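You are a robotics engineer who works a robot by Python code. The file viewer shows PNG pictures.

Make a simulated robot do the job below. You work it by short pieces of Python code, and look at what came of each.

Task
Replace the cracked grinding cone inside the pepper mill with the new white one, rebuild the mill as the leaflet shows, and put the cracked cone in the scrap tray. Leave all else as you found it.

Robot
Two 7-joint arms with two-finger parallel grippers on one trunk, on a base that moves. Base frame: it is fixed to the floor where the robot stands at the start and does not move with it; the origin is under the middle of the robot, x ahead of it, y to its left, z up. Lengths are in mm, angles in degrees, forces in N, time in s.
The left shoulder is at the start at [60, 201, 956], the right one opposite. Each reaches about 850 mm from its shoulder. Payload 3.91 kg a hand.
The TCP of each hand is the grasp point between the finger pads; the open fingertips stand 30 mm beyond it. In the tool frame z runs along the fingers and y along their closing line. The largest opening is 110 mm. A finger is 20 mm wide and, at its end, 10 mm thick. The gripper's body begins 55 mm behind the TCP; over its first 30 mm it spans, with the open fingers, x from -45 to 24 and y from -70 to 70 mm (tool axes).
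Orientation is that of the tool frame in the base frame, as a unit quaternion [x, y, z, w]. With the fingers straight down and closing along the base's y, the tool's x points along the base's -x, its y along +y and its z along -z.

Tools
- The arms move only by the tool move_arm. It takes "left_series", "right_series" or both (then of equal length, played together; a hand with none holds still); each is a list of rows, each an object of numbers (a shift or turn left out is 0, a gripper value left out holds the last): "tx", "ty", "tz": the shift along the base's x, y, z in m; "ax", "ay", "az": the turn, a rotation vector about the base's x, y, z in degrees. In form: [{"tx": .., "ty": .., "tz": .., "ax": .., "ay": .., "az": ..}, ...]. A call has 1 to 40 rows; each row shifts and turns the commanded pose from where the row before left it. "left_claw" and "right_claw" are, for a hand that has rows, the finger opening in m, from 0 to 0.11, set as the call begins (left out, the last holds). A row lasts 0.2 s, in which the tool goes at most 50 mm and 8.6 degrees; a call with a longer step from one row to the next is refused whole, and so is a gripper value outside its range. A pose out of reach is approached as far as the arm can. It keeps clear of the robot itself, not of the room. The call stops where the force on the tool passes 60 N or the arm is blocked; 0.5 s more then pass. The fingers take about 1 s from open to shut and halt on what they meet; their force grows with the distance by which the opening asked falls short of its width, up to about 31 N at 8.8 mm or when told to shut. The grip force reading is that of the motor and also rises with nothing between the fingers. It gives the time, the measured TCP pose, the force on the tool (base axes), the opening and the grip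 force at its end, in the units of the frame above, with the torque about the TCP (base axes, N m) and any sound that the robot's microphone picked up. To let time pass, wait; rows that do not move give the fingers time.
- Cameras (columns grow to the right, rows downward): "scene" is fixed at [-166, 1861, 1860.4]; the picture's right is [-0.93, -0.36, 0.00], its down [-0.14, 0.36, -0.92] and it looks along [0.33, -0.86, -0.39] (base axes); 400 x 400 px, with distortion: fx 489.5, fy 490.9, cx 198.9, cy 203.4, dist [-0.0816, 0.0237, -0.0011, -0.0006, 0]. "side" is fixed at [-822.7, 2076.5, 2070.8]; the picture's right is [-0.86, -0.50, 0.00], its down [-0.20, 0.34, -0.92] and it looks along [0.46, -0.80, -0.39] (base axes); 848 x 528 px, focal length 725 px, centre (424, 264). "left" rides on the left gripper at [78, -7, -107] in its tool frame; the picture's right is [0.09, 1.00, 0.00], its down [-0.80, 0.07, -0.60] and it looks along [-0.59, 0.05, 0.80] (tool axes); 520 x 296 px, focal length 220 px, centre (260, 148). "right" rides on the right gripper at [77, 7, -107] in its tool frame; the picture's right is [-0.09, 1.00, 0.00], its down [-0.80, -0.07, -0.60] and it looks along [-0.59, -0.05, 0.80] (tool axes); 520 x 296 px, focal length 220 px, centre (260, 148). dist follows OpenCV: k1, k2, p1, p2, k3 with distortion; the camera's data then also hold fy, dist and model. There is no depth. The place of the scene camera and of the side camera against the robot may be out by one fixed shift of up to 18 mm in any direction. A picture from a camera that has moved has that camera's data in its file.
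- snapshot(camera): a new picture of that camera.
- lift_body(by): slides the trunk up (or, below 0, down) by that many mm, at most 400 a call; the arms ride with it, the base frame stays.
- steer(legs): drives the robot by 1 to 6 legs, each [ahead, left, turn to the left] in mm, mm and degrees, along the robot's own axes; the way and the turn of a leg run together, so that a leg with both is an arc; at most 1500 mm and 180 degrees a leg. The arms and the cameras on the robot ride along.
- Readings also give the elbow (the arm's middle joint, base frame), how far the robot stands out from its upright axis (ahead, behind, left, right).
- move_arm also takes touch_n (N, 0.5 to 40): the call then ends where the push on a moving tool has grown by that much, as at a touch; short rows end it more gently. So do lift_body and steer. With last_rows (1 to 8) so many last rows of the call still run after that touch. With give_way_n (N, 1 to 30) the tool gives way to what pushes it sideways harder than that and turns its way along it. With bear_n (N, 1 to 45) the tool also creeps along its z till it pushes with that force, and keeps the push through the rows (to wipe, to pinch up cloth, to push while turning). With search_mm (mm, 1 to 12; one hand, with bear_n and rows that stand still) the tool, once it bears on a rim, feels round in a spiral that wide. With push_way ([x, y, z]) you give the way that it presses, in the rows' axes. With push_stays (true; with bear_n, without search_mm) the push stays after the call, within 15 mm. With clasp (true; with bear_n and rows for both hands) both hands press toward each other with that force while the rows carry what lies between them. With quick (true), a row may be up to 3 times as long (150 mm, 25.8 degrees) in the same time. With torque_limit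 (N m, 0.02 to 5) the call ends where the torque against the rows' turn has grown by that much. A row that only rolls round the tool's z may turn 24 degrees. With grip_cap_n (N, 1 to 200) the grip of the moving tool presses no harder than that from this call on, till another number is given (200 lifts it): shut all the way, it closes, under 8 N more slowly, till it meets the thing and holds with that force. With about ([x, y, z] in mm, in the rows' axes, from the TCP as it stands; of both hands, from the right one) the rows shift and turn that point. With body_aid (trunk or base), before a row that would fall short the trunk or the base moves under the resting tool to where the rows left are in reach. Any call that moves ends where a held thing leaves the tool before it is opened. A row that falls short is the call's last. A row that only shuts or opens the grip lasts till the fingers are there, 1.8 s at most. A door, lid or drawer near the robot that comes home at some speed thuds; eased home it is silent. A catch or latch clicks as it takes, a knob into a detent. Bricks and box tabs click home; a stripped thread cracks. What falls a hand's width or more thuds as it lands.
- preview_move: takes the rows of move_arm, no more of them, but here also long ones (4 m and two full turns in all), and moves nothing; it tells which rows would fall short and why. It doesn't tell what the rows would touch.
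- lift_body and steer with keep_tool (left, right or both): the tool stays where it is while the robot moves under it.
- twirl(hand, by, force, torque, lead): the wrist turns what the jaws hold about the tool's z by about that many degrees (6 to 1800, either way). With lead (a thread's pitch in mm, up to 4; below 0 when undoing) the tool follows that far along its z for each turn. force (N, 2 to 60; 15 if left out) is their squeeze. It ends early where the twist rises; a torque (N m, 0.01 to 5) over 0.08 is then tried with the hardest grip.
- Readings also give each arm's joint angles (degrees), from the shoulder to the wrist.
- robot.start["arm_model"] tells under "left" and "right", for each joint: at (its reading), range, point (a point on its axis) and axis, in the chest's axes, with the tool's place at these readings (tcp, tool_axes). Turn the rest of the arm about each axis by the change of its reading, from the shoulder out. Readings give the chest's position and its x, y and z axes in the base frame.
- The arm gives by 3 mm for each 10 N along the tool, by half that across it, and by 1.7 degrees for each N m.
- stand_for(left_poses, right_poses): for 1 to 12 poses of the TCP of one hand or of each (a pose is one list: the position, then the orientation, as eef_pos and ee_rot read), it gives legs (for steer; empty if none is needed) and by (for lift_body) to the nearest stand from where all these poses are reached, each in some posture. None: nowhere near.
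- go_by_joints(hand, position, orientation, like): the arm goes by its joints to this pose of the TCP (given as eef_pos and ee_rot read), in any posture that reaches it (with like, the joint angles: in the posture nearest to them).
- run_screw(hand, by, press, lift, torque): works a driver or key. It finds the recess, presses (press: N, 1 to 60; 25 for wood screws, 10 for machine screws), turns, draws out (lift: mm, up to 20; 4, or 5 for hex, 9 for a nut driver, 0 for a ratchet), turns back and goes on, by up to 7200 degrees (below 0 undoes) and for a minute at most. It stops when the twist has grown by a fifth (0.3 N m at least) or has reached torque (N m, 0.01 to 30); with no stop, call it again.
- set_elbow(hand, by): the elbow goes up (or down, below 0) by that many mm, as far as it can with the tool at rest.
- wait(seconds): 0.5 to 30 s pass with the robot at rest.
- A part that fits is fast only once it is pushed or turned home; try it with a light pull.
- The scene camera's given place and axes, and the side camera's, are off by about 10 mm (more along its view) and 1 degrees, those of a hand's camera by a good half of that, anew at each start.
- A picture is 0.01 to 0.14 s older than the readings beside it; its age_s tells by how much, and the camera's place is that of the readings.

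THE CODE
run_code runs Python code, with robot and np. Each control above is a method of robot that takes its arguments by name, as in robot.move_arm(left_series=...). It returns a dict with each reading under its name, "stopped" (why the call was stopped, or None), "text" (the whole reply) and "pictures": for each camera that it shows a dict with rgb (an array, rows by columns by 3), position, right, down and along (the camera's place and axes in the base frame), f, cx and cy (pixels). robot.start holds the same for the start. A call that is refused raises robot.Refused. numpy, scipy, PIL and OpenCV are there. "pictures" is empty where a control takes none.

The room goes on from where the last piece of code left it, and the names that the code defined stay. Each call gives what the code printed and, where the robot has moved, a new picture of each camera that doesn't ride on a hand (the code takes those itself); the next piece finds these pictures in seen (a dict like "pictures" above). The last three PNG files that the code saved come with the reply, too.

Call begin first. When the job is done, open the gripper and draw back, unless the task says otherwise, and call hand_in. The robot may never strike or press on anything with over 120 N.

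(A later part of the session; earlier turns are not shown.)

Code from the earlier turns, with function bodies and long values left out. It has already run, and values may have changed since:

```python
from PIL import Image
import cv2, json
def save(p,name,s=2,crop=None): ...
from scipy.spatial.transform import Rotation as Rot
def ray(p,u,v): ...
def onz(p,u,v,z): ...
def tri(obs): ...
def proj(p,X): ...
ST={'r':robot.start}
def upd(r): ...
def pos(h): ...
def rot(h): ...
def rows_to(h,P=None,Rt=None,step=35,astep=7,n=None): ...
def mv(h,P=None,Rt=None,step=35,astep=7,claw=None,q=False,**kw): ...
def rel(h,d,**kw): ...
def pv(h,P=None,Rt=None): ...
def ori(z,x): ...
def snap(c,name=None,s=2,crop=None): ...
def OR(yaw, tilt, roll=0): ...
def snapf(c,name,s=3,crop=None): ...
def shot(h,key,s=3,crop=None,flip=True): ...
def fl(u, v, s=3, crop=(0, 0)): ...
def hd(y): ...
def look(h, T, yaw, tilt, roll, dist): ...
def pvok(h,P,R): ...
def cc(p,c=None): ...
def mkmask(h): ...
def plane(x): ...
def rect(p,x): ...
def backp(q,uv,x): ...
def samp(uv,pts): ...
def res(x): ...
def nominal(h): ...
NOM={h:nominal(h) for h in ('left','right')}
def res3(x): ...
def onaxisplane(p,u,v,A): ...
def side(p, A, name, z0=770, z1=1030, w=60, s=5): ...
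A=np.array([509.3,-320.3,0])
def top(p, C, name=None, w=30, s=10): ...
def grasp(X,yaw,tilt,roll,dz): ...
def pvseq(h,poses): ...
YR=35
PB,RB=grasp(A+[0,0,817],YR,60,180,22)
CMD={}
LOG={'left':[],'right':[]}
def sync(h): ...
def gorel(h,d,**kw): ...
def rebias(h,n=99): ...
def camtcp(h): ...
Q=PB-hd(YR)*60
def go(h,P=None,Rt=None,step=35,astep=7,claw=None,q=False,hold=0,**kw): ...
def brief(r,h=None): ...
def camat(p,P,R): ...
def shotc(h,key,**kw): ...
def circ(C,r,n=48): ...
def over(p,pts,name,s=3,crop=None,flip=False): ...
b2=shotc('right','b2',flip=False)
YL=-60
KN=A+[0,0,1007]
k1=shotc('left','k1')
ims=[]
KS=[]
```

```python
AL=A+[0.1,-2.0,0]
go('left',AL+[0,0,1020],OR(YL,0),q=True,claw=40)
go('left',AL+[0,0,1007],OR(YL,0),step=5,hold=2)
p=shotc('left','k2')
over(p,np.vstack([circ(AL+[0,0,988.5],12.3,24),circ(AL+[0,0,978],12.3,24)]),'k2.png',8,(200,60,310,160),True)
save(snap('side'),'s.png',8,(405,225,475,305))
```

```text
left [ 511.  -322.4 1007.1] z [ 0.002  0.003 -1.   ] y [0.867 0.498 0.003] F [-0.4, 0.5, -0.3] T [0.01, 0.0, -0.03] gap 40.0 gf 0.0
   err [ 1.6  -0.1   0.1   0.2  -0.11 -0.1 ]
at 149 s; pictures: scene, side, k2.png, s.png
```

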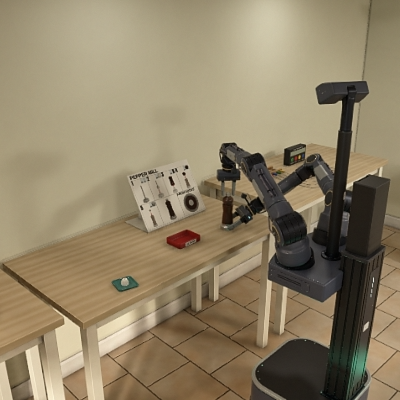

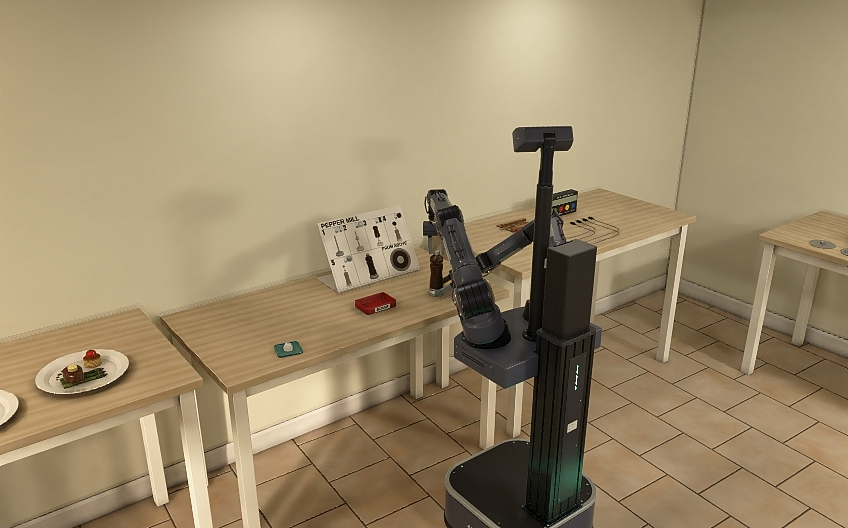

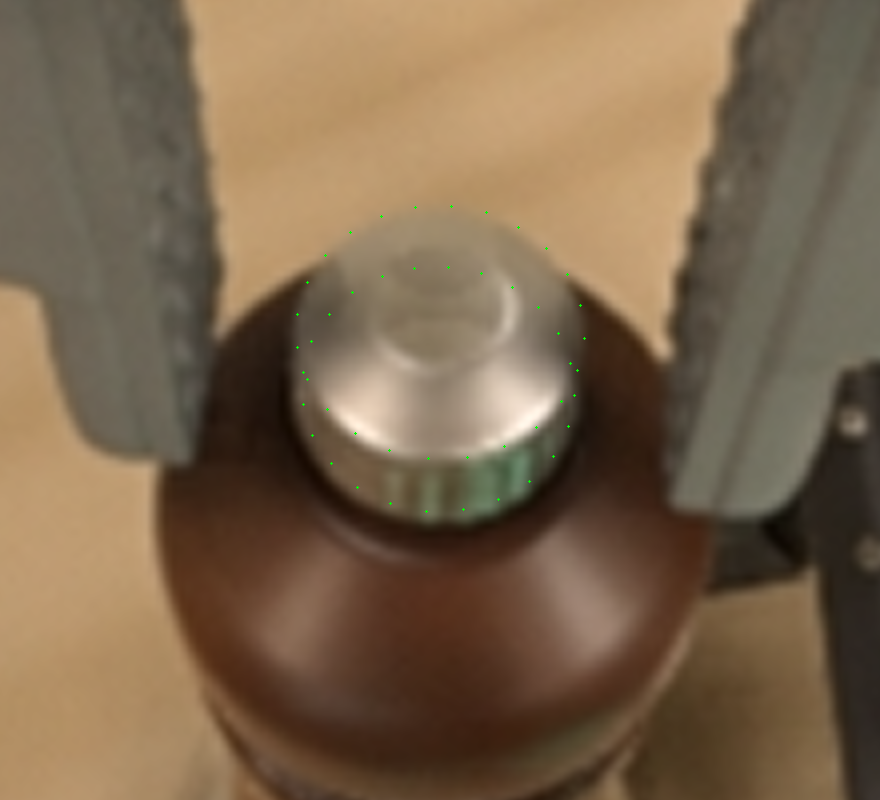

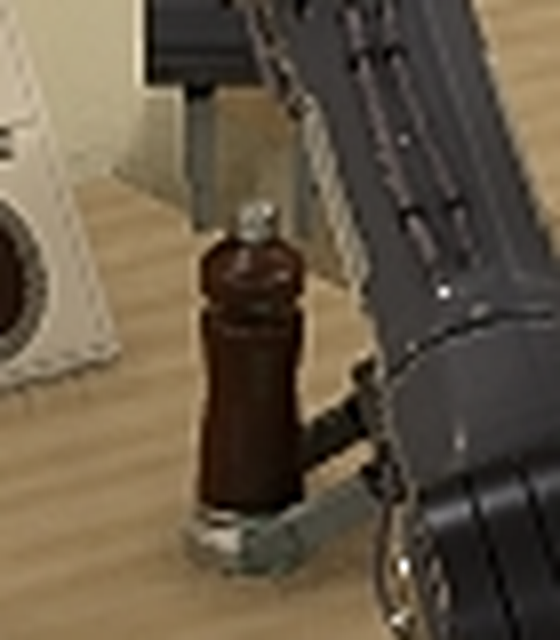

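```python
go('left',Rt=OR(-120,0),q=True)
r=go('left',claw=0,hold=6,grip_cap_n=25)
r=upd(robot.wait(seconds=0.6));brief(r)
kp0=shotc('left','k3',s=8,crop=(210,136,320,236))
for y in (-100,-60,-20):
    r=go('left',Rt=OR(y,0),astep=5,torque_limit=0.5,hold=3); brief(r,'right')
    if r['stopped']: break
kp1=shotc('left','k4',s=8,crop=(210,136,320,236))
```

```text
left [ 510.5 -322.2 1007.6] z [-0.002 -0.004 -1.   ] y [ 0.863 -0.505 -0.   ] F [-0.7, -1.5, 1.6] T [-0.07, -0.02, -0.01] gap 23.4 gf 23.8
   err [ 1.1   0.1   0.6  -0.21  0.14 -0.35]
left [ 510.5 -322.1 1007.6] z [-0.002 -0.004 -1.   ] y [ 0.863 -0.505 -0.   ] F [-1.4, -0.9, 2.4] T [-0.08, -0.02, 0.0] gap 23.4 gf 24.1
right [ 494.1 -333.7  828.2] z [ 0.711  0.496 -0.498] y [ 0.573 -0.82   0.001] F [1.3, 0.8, -0.1] T [0.0, -0.08, 0.03] gap 71.3 gf 31.0
left [ 510.6 -322.2 1007.6] z [-0.    -0.006 -1.   ] y [ 0.984 -0.176  0.   ] F [-0.7, -0.8, 0.3] T [-0.06, 0.0, 0.03] gap 23.4 gf 24.3
   err [ 1.2   0.1   0.6  -0.32  0.03 -0.14]
right [ 494.1 -333.7  828.2] z [ 0.711  0.496 -0.498] y [ 0.573 -0.82   0.001] F [0.5, 1.2, 0.4] T [0.02, -0.05, 0.04] gap 71.3 gf 31.1
left [ 509.4 -322.5 1008. ] z [ 0.002 -0.004 -1.   ] y [0.866 0.5   0.   ] F [0.5, -0.8, 0.2] T [0.06, -0.08, -0.04] gap 23.4 gf 24.2
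   err [-0.   -0.2   1.   -0.21 -0.14 -0.  ]
right [ 494.1 -333.7  828.2] z [ 0.711  0.496 -0.498] y [ 0.573 -0.82   0.001] F [0.5, 0.8, 0.1] T [-0.23, -0.03, -0.13] gap 71.3 gf 30.9
left [ 509.5 -322.3 1008.1] z [ 0.004  0.001 -1.   ] y [0.348 0.937 0.003] F [0.8, -0.5, 0.6] T [-0.1, -0.02, 0.0] gap 23.4 gf 24.3
   err [ 0.1   0.    1.1   0.07 -0.25 -0.39]
right [ 494.1 -333.7  828.2] z [ 0.713  0.495 -0.497] y [ 0.572 -0.82   0.003] F [-0.3, 2.0, -0.2] T [-0.05, 0.05, -0.03] gap 71.3 gf 30.4
at 160 s; pictures: scene, side, k3.png, k4.png
```

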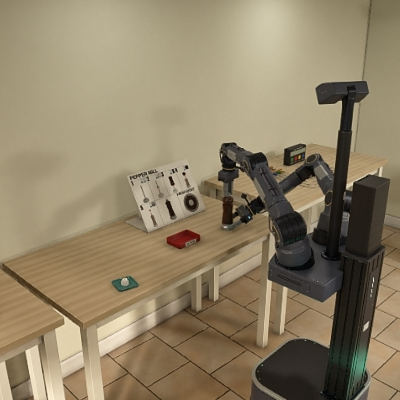

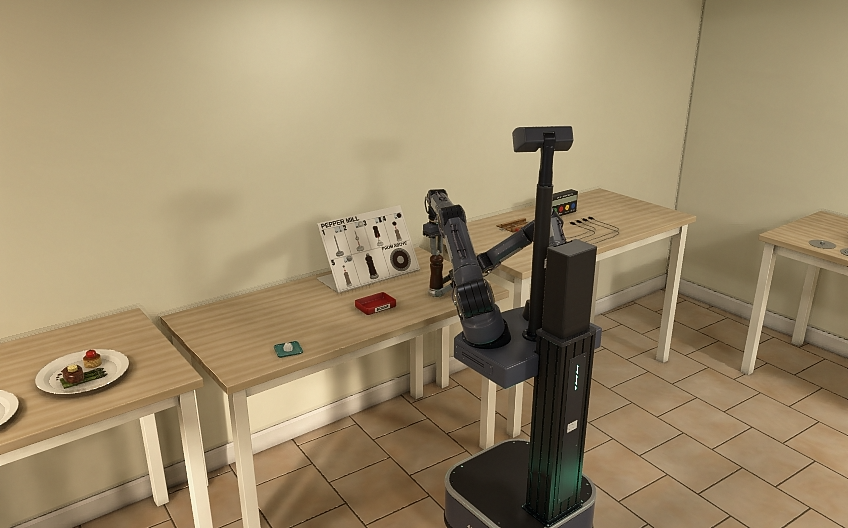

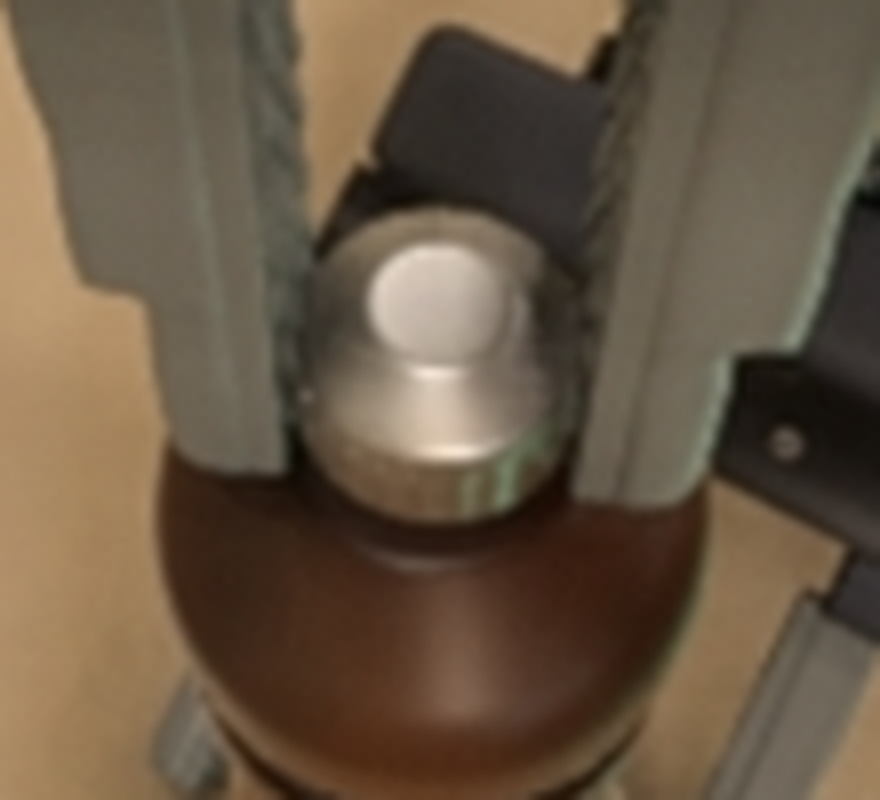

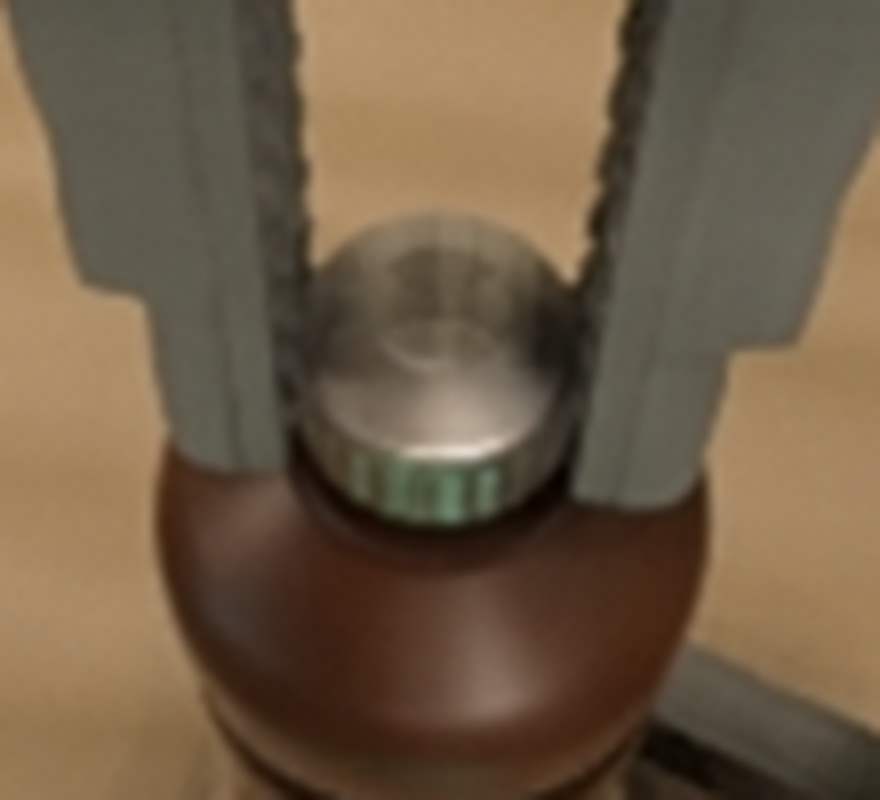

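```python
r=upd(robot.twirl(hand='left',by=-720,force=15,lead=-1.25)); brief(r)
sync('left')
kp2=shotc('left','k5',s=8,crop=(210,136,320,236))
```

```text
left [ 509.1 -323.2 1010.1] z [ 0.01  0.01 -1.  ] y [0.348 0.937 0.013] F [-0.5, 0.1, -0.2] T [-0.01, -0.01, 0.02] gap 37.8 gf 0.1
right [ 493.9 -334.   828.2] z [ 0.71   0.496 -0.5  ] y [ 0.573 -0.82   0.   ] F [-0.7, -0.3, -0.1] T [-0.04, -0.1, 0.13] gap 71.3 gf 31.1
  > fingers rolled: -720.0
  > strokes: 6
at 218 s; pictures: scene, side, k5.png
```

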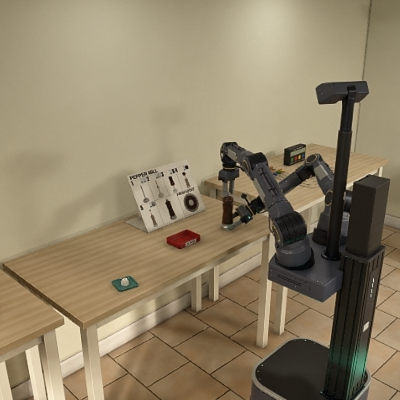

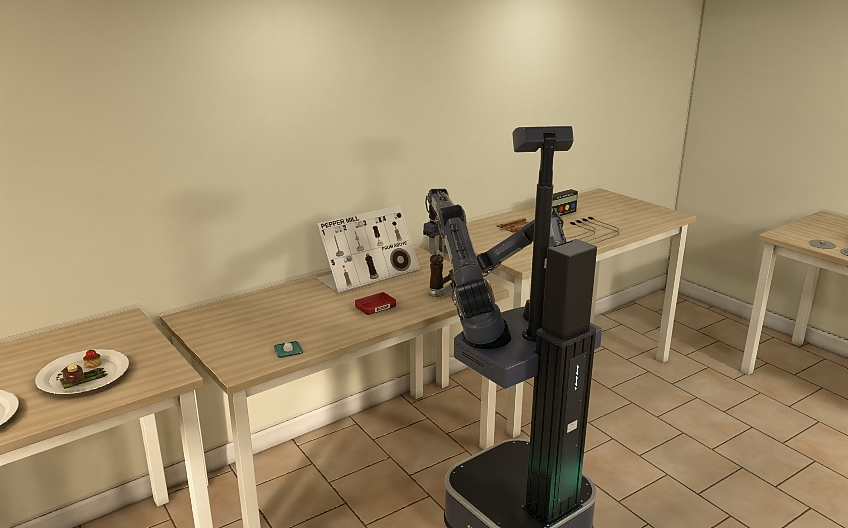

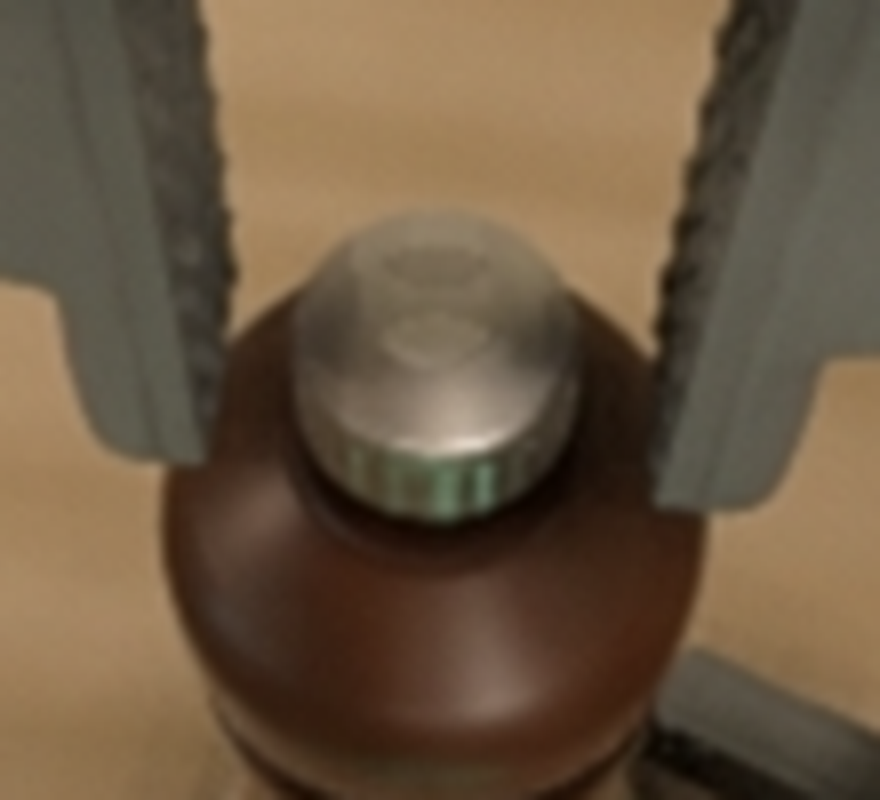

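```python
r=upd(robot.twirl(hand='left',by=-1080,force=15,lead=-1.25)); brief(r)
sync('left')
kp3=shotc('left','k6',s=8,crop=(210,136,320,236))
```

```text
left [ 511.  -322.  1014.7] z [-0.001  0.008 -1.   ] y [-0.94  -0.341 -0.001] F [-0.5, -0.7, -0.8] T [0.03, -0.01, 0.05] gap 23.6 gf 13.3
right [ 493.9 -334.1  828.2] z [ 0.71   0.496 -0.5  ] y [ 0.573 -0.82   0.   ] F [-1.1, -0.2, 0.7] T [-0.09, 0.05, 0.03] gap 71.3 gf 30.8
  > fingers rolled: -670.0
  > strokes: 5
  > stopped: it has come off its thread and is still held
at 265 s; pictures: scene, side, k6.png
```

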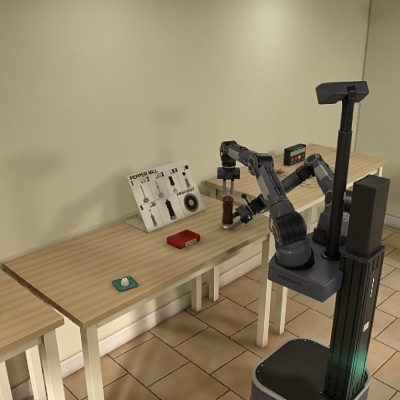

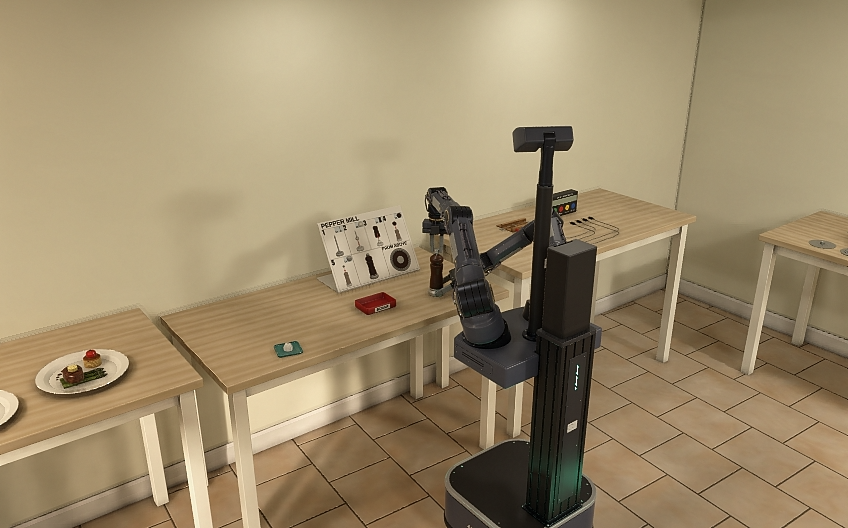

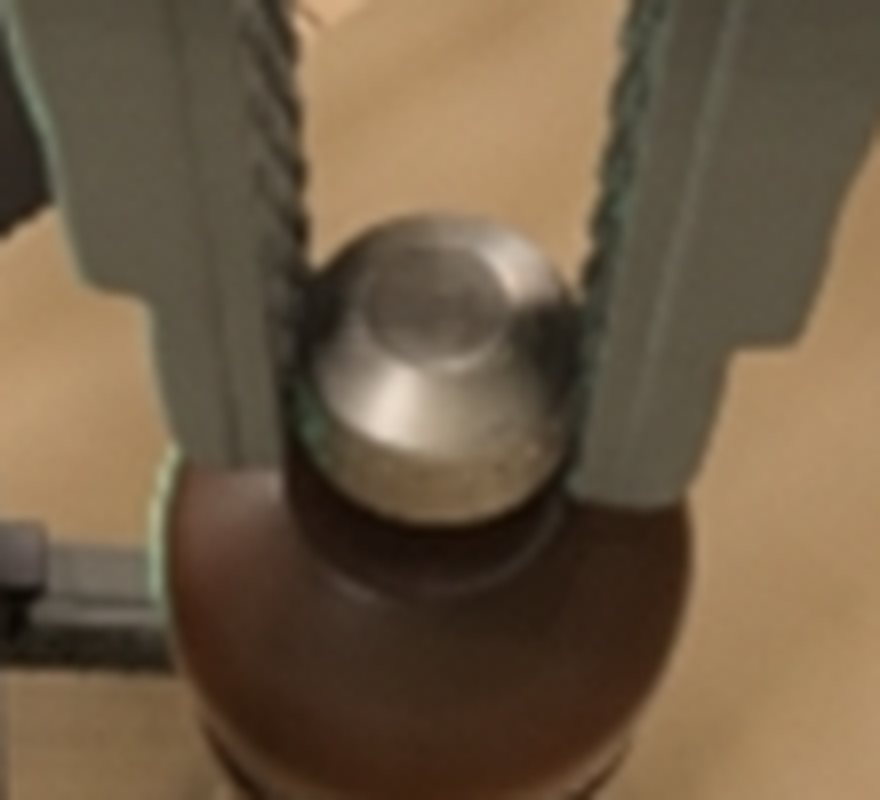

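```python
nT=hd(-22.3);lT=hd(67.7)
def TB(n,l,z): return nT*n+lT*l+np.array([0,0,z])
KOFF=[pos('left'),rot('left')]
gorel('left',[0,0,12],step=2,touch_n=6)
gorel('left',[0,0,40],step=10)
print(ST['r']['left_joint angles'])
go('left',Rt=OR(70,0),q=True);go('left',Rt=OR(-22,0),q=True)
p=shotc('left','k7',s=8,crop=(210,166,320,276))
KP=TB(520,290,800.5+35)
pvseq('left',[(KP+[0,0,200],OR(-22,0)),(KP,OR(-22,0))])
go('left',KP+[0,0,220],q=True)
go('left',KP+[0,0,15])
```

```text
left [ 510.  -321.4 1027.8] z [-0.001  0.008 -1.   ] y [-0.94  -0.341 -0.001] F [-0.8, 0.2, -0.4] T [-0.01, -0.02, 0.02] gap 23.1 gf 24.1
   err [-1.   0.6  1.1  0.   0.   0. ]
left [ 509.2 -321.8 1066.7] z [-0.002  0.011 -1.   ] y [-0.94  -0.341 -0.002] F [0.0, 0.0, -1.5] T [-0.02, 0.0, -0.01] gap 23.1 gf 23.6
   err [-1.8   0.2   0.    0.16  0.03  0.  ]
[-35.6, 71.3, -26.6, 20.1, 6.7, 99.9, 157.4]
every row is in reach
left [590.4  70.6 852.9] z [-0.002  0.002 -1.   ] y [0.379 0.925 0.002] F [-0.2, -0.3, -1.6] T [-0.01, -0.02, -0.02] gap 23.1 gf 24.3
   err [-0.75 -0.39  2.4   0.13  0.09 -0.26]
at 278 s; pictures: scene, side, k7.png
```

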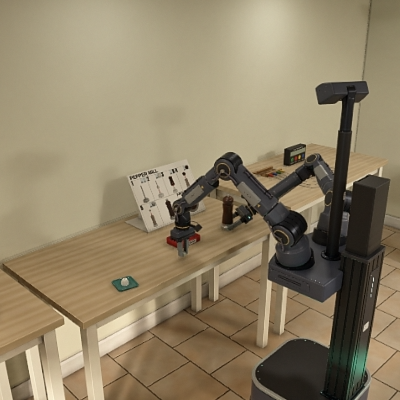

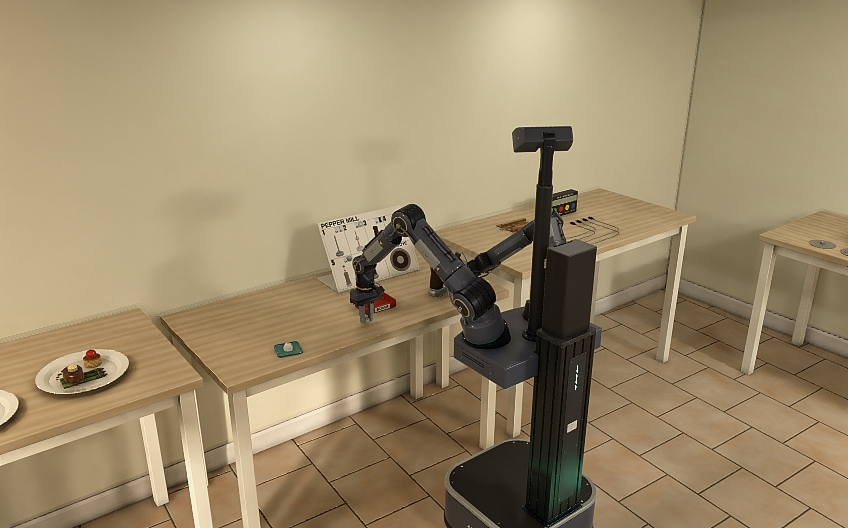

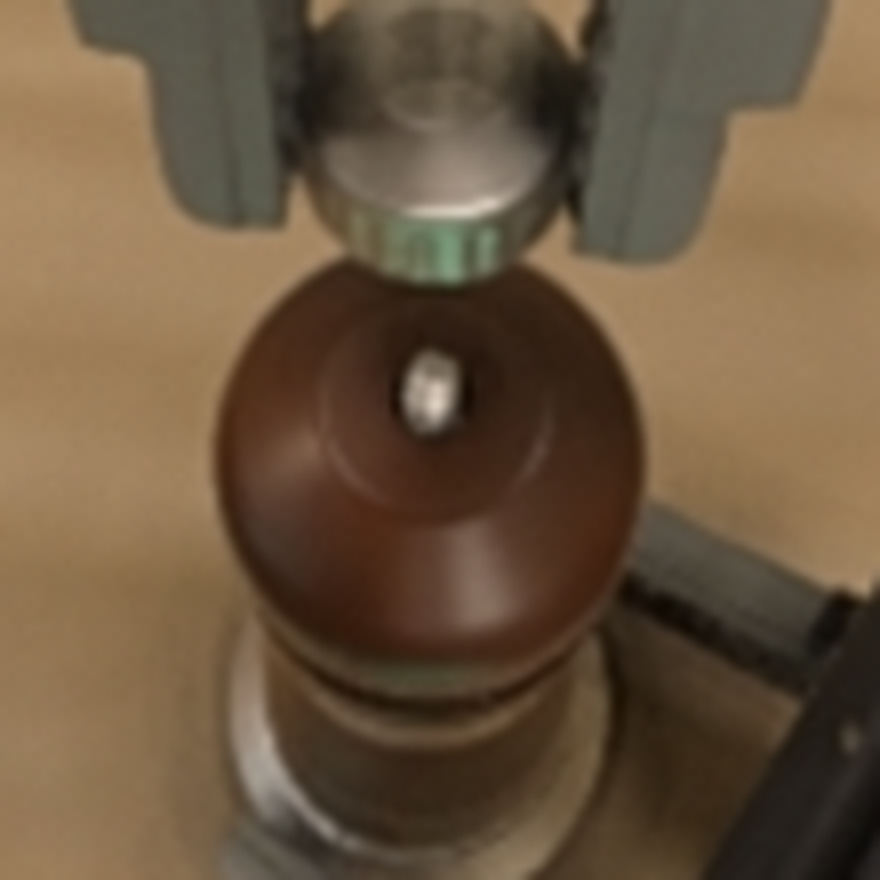

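```python
rebias('left',4)
go('left',KP+[0,0,8],OR(-22,0),q=True)
r=go('left',KP+[0,0,-6],step=1,touch_n=2.5)
r=upd(robot.wait(seconds=0.5));brief(r,'left')
KSET=[CMD['left'][0].copy(),CMD['left'][1]]
kp4=shotc('left','k8',s=8,crop=(210,136,320,236))
```

```text
bias [-1.8   0.7   1.83  0.18  0.1  -0.25] sd [0.63 1.09 0.66 0.06 0.07 0.02] 4
left [591.8  70.6 835.6] z [ 0.001 -0.006 -1.   ] y [ 0.369  0.929 -0.006] F [0.1, 0.4, -1.1] T [-0.02, -0.03, 0.0] gap 23.1 gf 24.0
  > stopped in row 9 (left hand): the force on the tool changed by as much as was asked; the commanded pose now lies on the row's line, as far along as the tool got
left [591.8  70.7 835.7] z [ 0.001 -0.006 -1.   ] y [ 0.369  0.929 -0.006] F [0.8, -0.1, 0.1] T [-0.03, 0.03, 0.01] gap 23.1 gf 25.1
at 281 s; pictures: scene, side, k8.png
```

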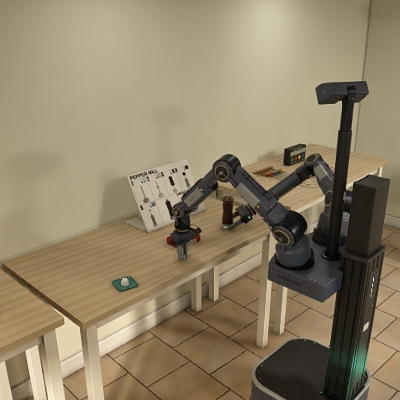

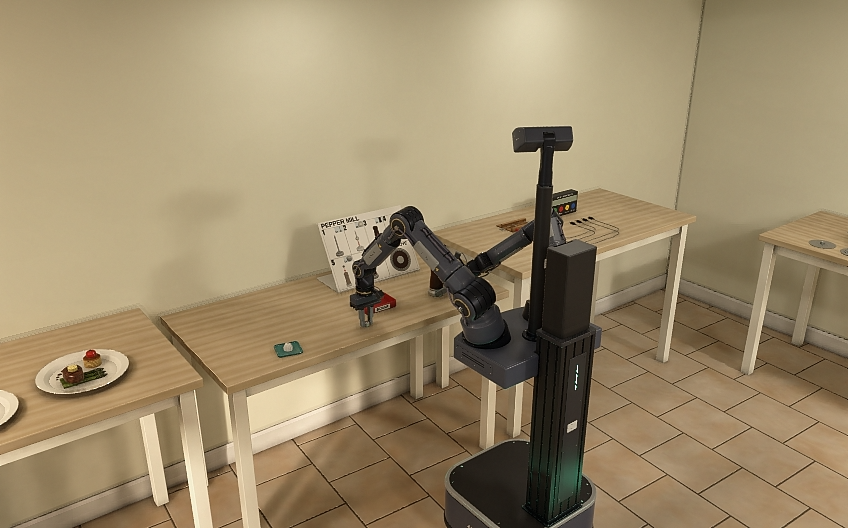

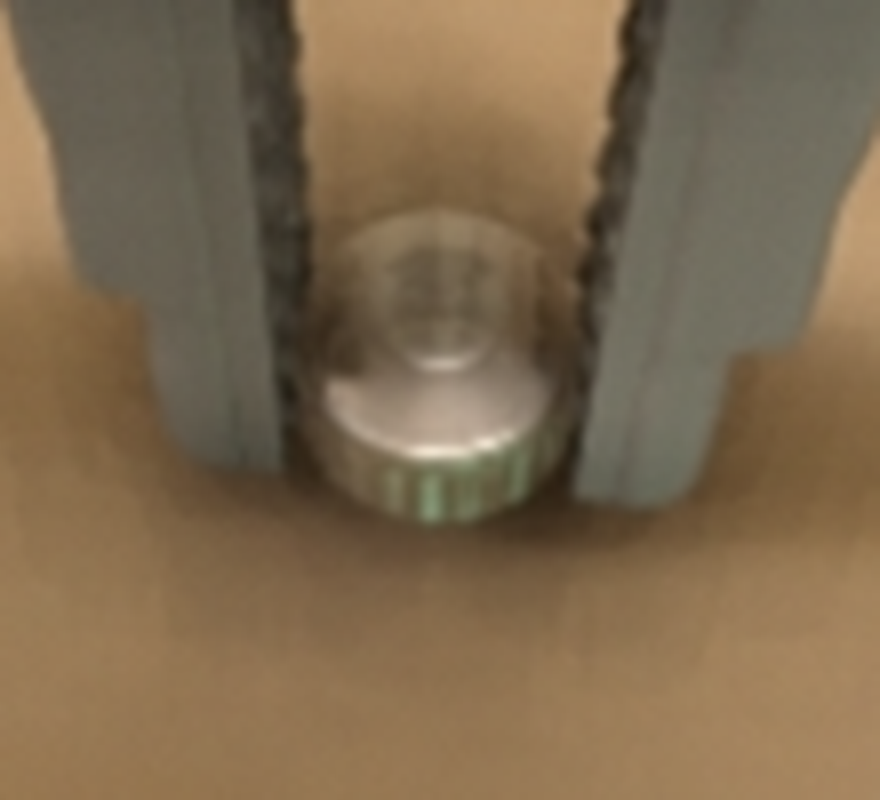

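```python
go('left',claw=45,hold=5,q=True)
shotc('left','k9',s=8,crop=(210,136,320,236))
gorel('left',[0,0,30],step=10,q=True)
go('left',KP+[0,0,220],q=True,claw=85)
AM=np.array([510.2,-321.3,0])
go('left',AM+[0,0,1060],OR(-45,0),q=True)
for y,z in [(-50,1050),(-55,1040),(-65,1030),(-62,1025),(-60,1020)]: go('left',AM+[0,0,z],OR(y,0),q=True)
rebias('left',6)
go('left',AM+[0,0,985],OR(YL,0),step=10,hold=2)
h1=shotc('left','h1')
over(h1,np.vstack([circ(AM+[0,0,972],13.5,24),circ(AM+[0,0,958],27.5,36)]),'h1.png',8,(200,60,320,180),True)
```

```text
bias [ 0.48 -1.47  0.   -0.12  0.3   0.15] sd [0.81 0.63 0.66 0.16 0.13 0.12] 6
left [ 510.7 -321.2  984.8] z [-0.003 -0.001 -1.   ] y [ 0.864  0.504 -0.003] F [-0.4, 0.4, 0.1] T [-0.03, 0.0, 0.04] gap 85.7 gf 0.1
   err [ 0.5   0.1  -0.2  -0.04  0.16  0.25]
at 294 s; pictures: scene, side, k9.png, h1.png
```

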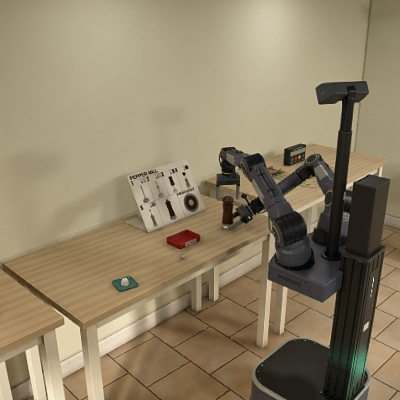

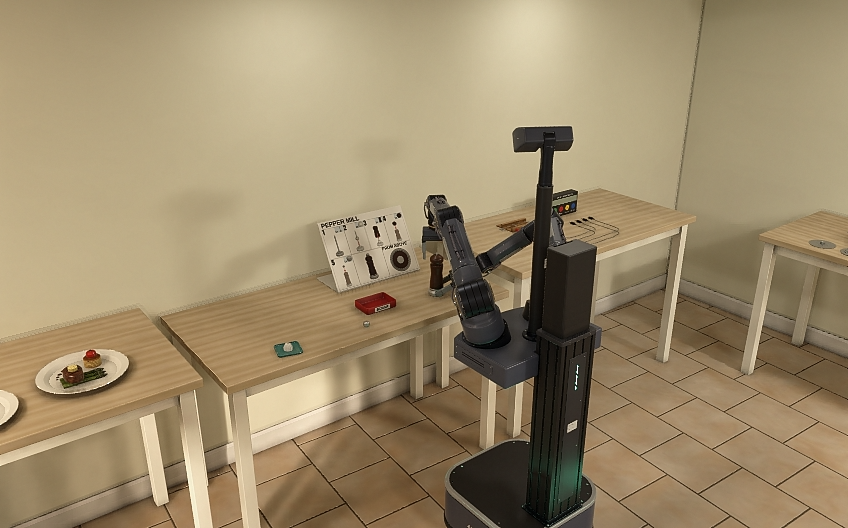

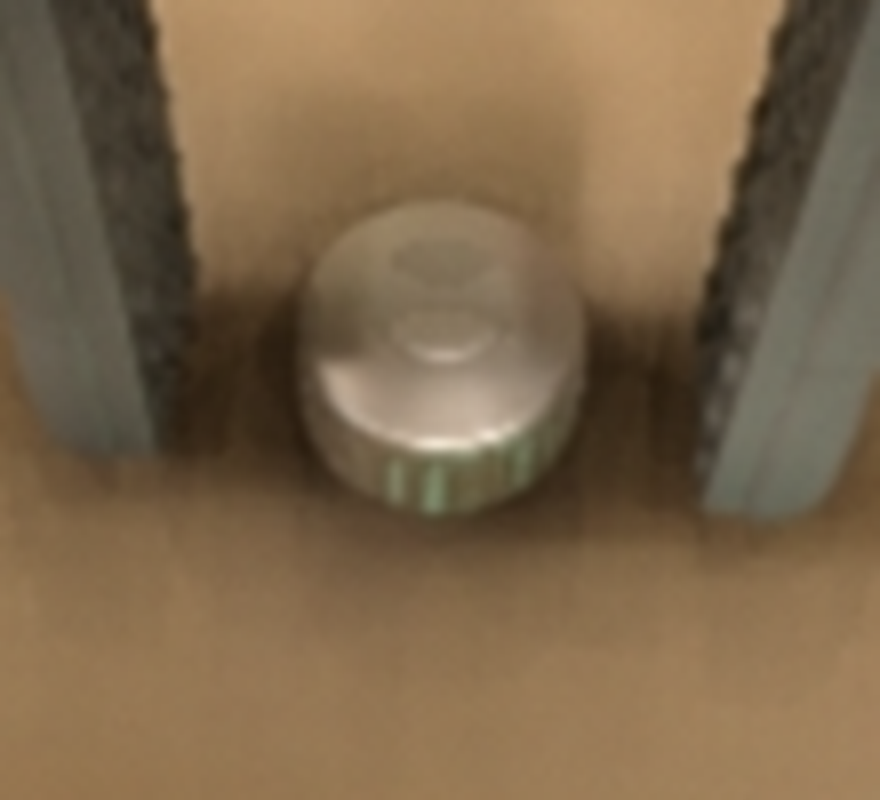

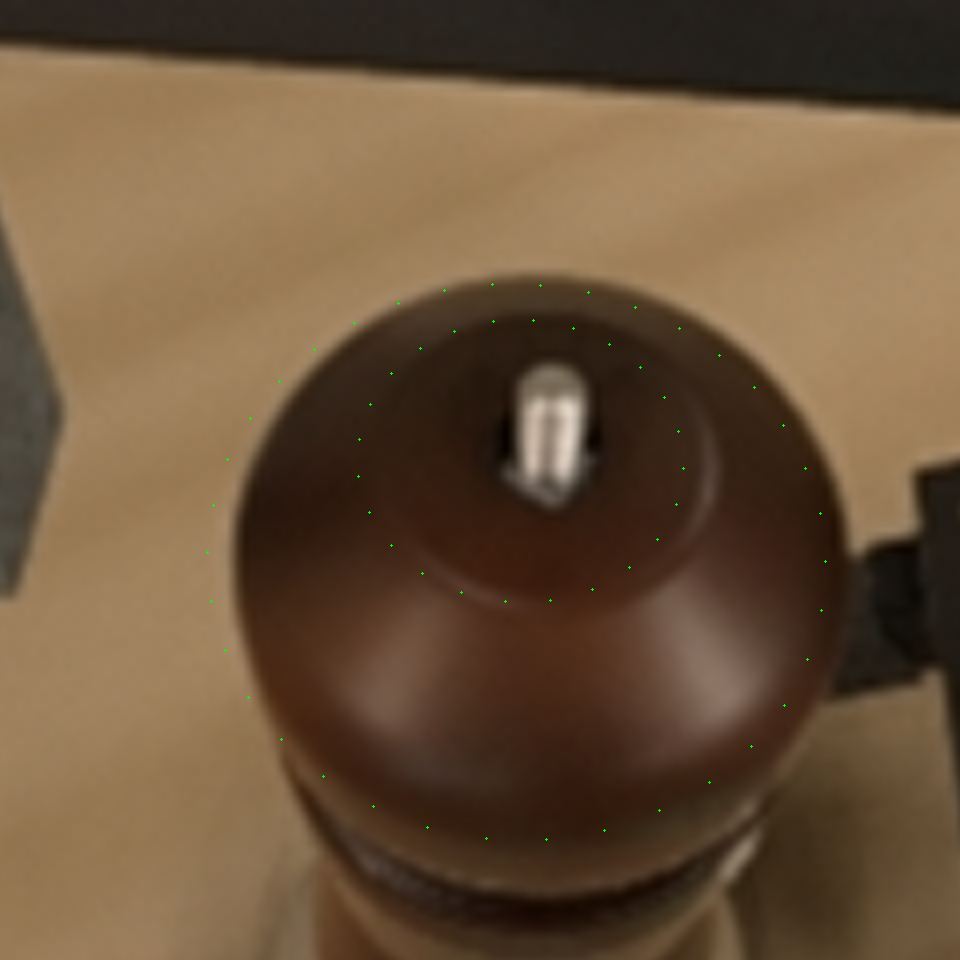

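```python
AM=np.array([508.4,-322.6,0]);YH=35
go('left',AM+[0,0,1020],q=True)
go('left',Rt=OR(YH,0),q=True)
go('left',AM+[0,0,974],step=8,hold=2)
h2=shotc('left','h2',s=2)
over(h2,np.vstack([circ(AM+[0,0,972],13.5,24),circ(AM+[0,0,958],27.5,36)]),'h2b.png',8,(200,60,320,180),True)
```

```text
left [ 508.4 -323.1  976.1] z [-0.     0.008 -1.   ] y [-0.572  0.82   0.007] F [0.4, 0.3, 0.9] T [-0.05, -0.02, -0.01] gap 85.7 gf 0.1
   err [ 0.   -0.5   2.1   0.47  0.03 -0.09]
at 300 s; pictures: scene, side, h2.png, h2b.png
```

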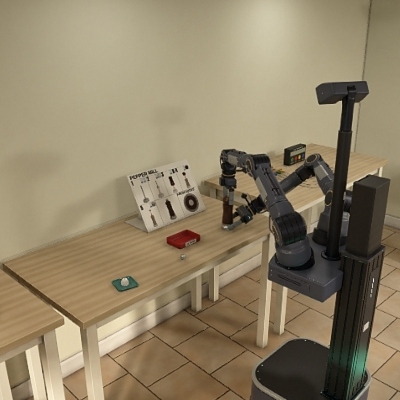

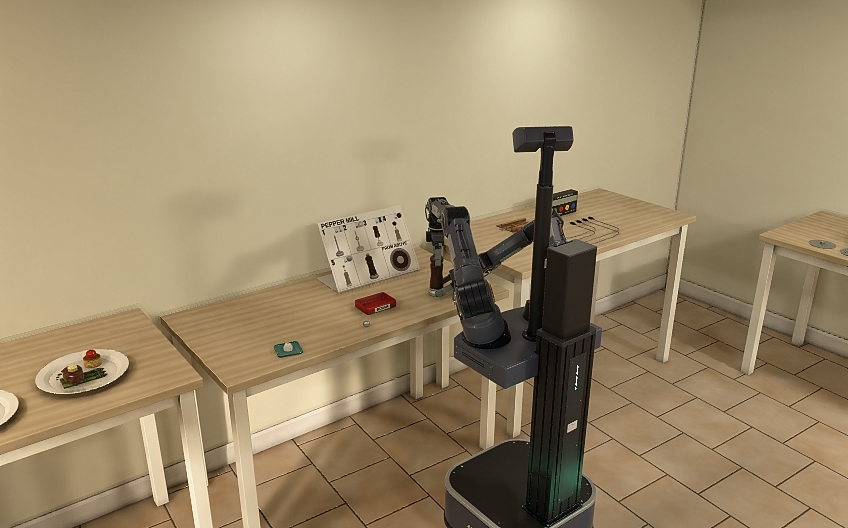

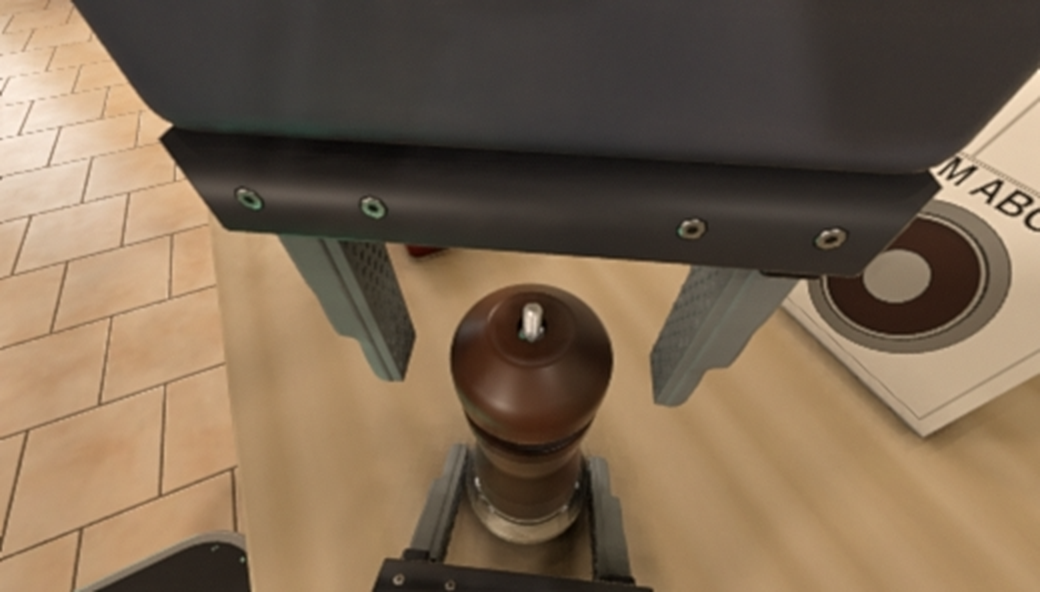

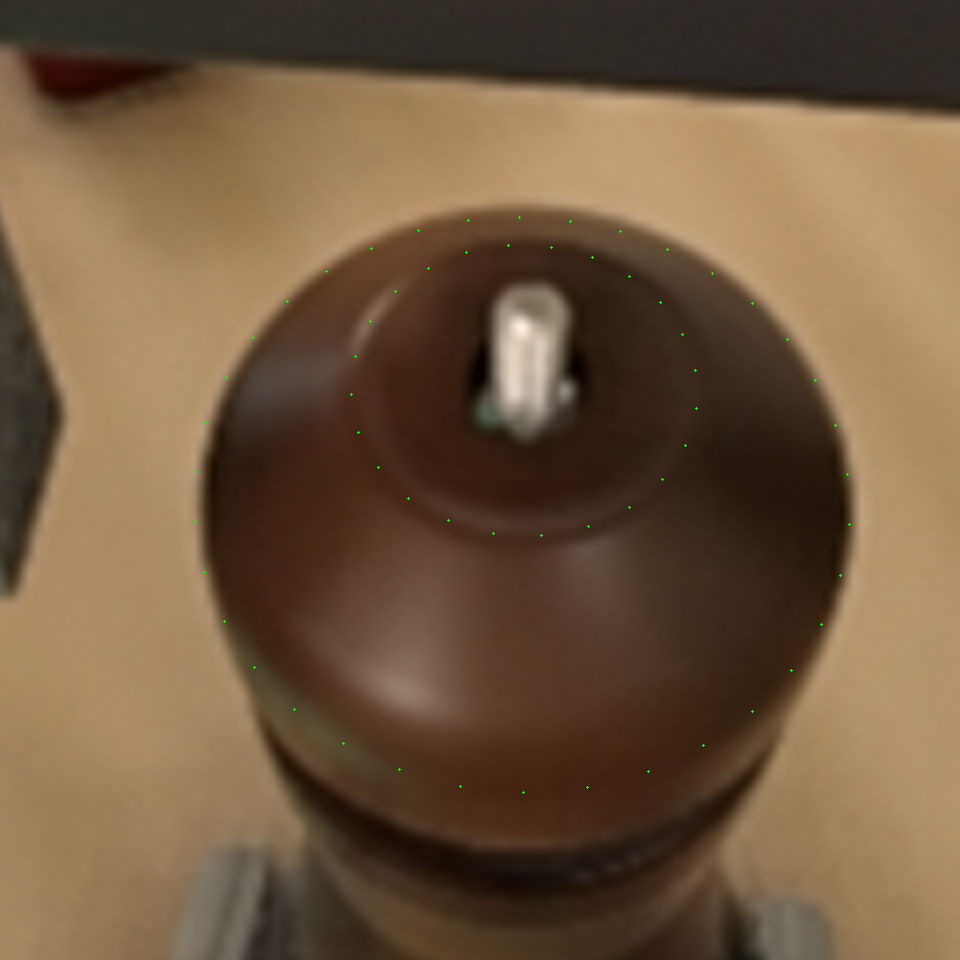

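```python
AM=AM+0.5*hd(35)+0.3*hd(-55)
go('left',AM+[0,0,971],step=3,q=True)
go('left',claw=0,hold=7,grip_cap_n=25)
h3=shotc('left','h3',s=8,crop=(200,116,320,236))
HG=[CMD['left'][0].copy(),CMD['left'][1]]
for dz in (5,15,25,20):
    r=gorel('left',[0,0,dz],step=2.5,touch_n=8)
    if r['stopped']: break
h4=shotc('left','h4',s=3)
```

```text
left [ 508.1 -321.4  970.7] z [ 0.001  0.004 -1.   ] y [-0.574  0.819  0.003] F [-0.3, -0.1, 0.7] T [-0.02, 0.03, -0.01] gap 53.9 gf 22.4
   err [-0.88  1.16 -0.3   0.25 -0.04  0.02]
left [ 509.6 -322.   977.3] z [ 0.001  0.004 -1.   ] y [-0.574  0.819  0.003] F [-0.7, 0.1, -0.6] T [-0.02, 0.0, 0.02] gap 53.9 gf 23.3
   err [ 0.62  0.56  1.3   0.25 -0.04  0.02]
left [ 510.3 -322.5  991.4] z [ 0.001  0.004 -1.   ] y [-0.574  0.819  0.003] F [-0.7, 0.1, -0.7] T [-0.02, 0.0, -0.01] gap 53.9 gf 22.3
   err [ 1.32  0.06  0.4   0.25 -0.04  0.02]
left [ 508.8 -321.8 1016.8] z [ 0.001  0.004 -1.   ] y [-0.574  0.819  0.003] F [-0.3, -0.3, -0.7] T [0.01, -0.03, -0.02] gap 53.9 gf 23.5
   err [-0.18  0.76  0.8   0.25 -0.04  0.02]
left [ 508.8 -320.7 1036.5] z [ 0.001  0.004 -1.   ] y [-0.574  0.819  0.003] F [-0.3, 0.4, 0.0] T [-0.02, -0.01, 0.01] gap 53.9 gf 22.7
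   err [-0.18  1.86  0.5   0.25 -0.04  0.02]
at 311 s; pictures: scene, side, h3.png, h4.png
```

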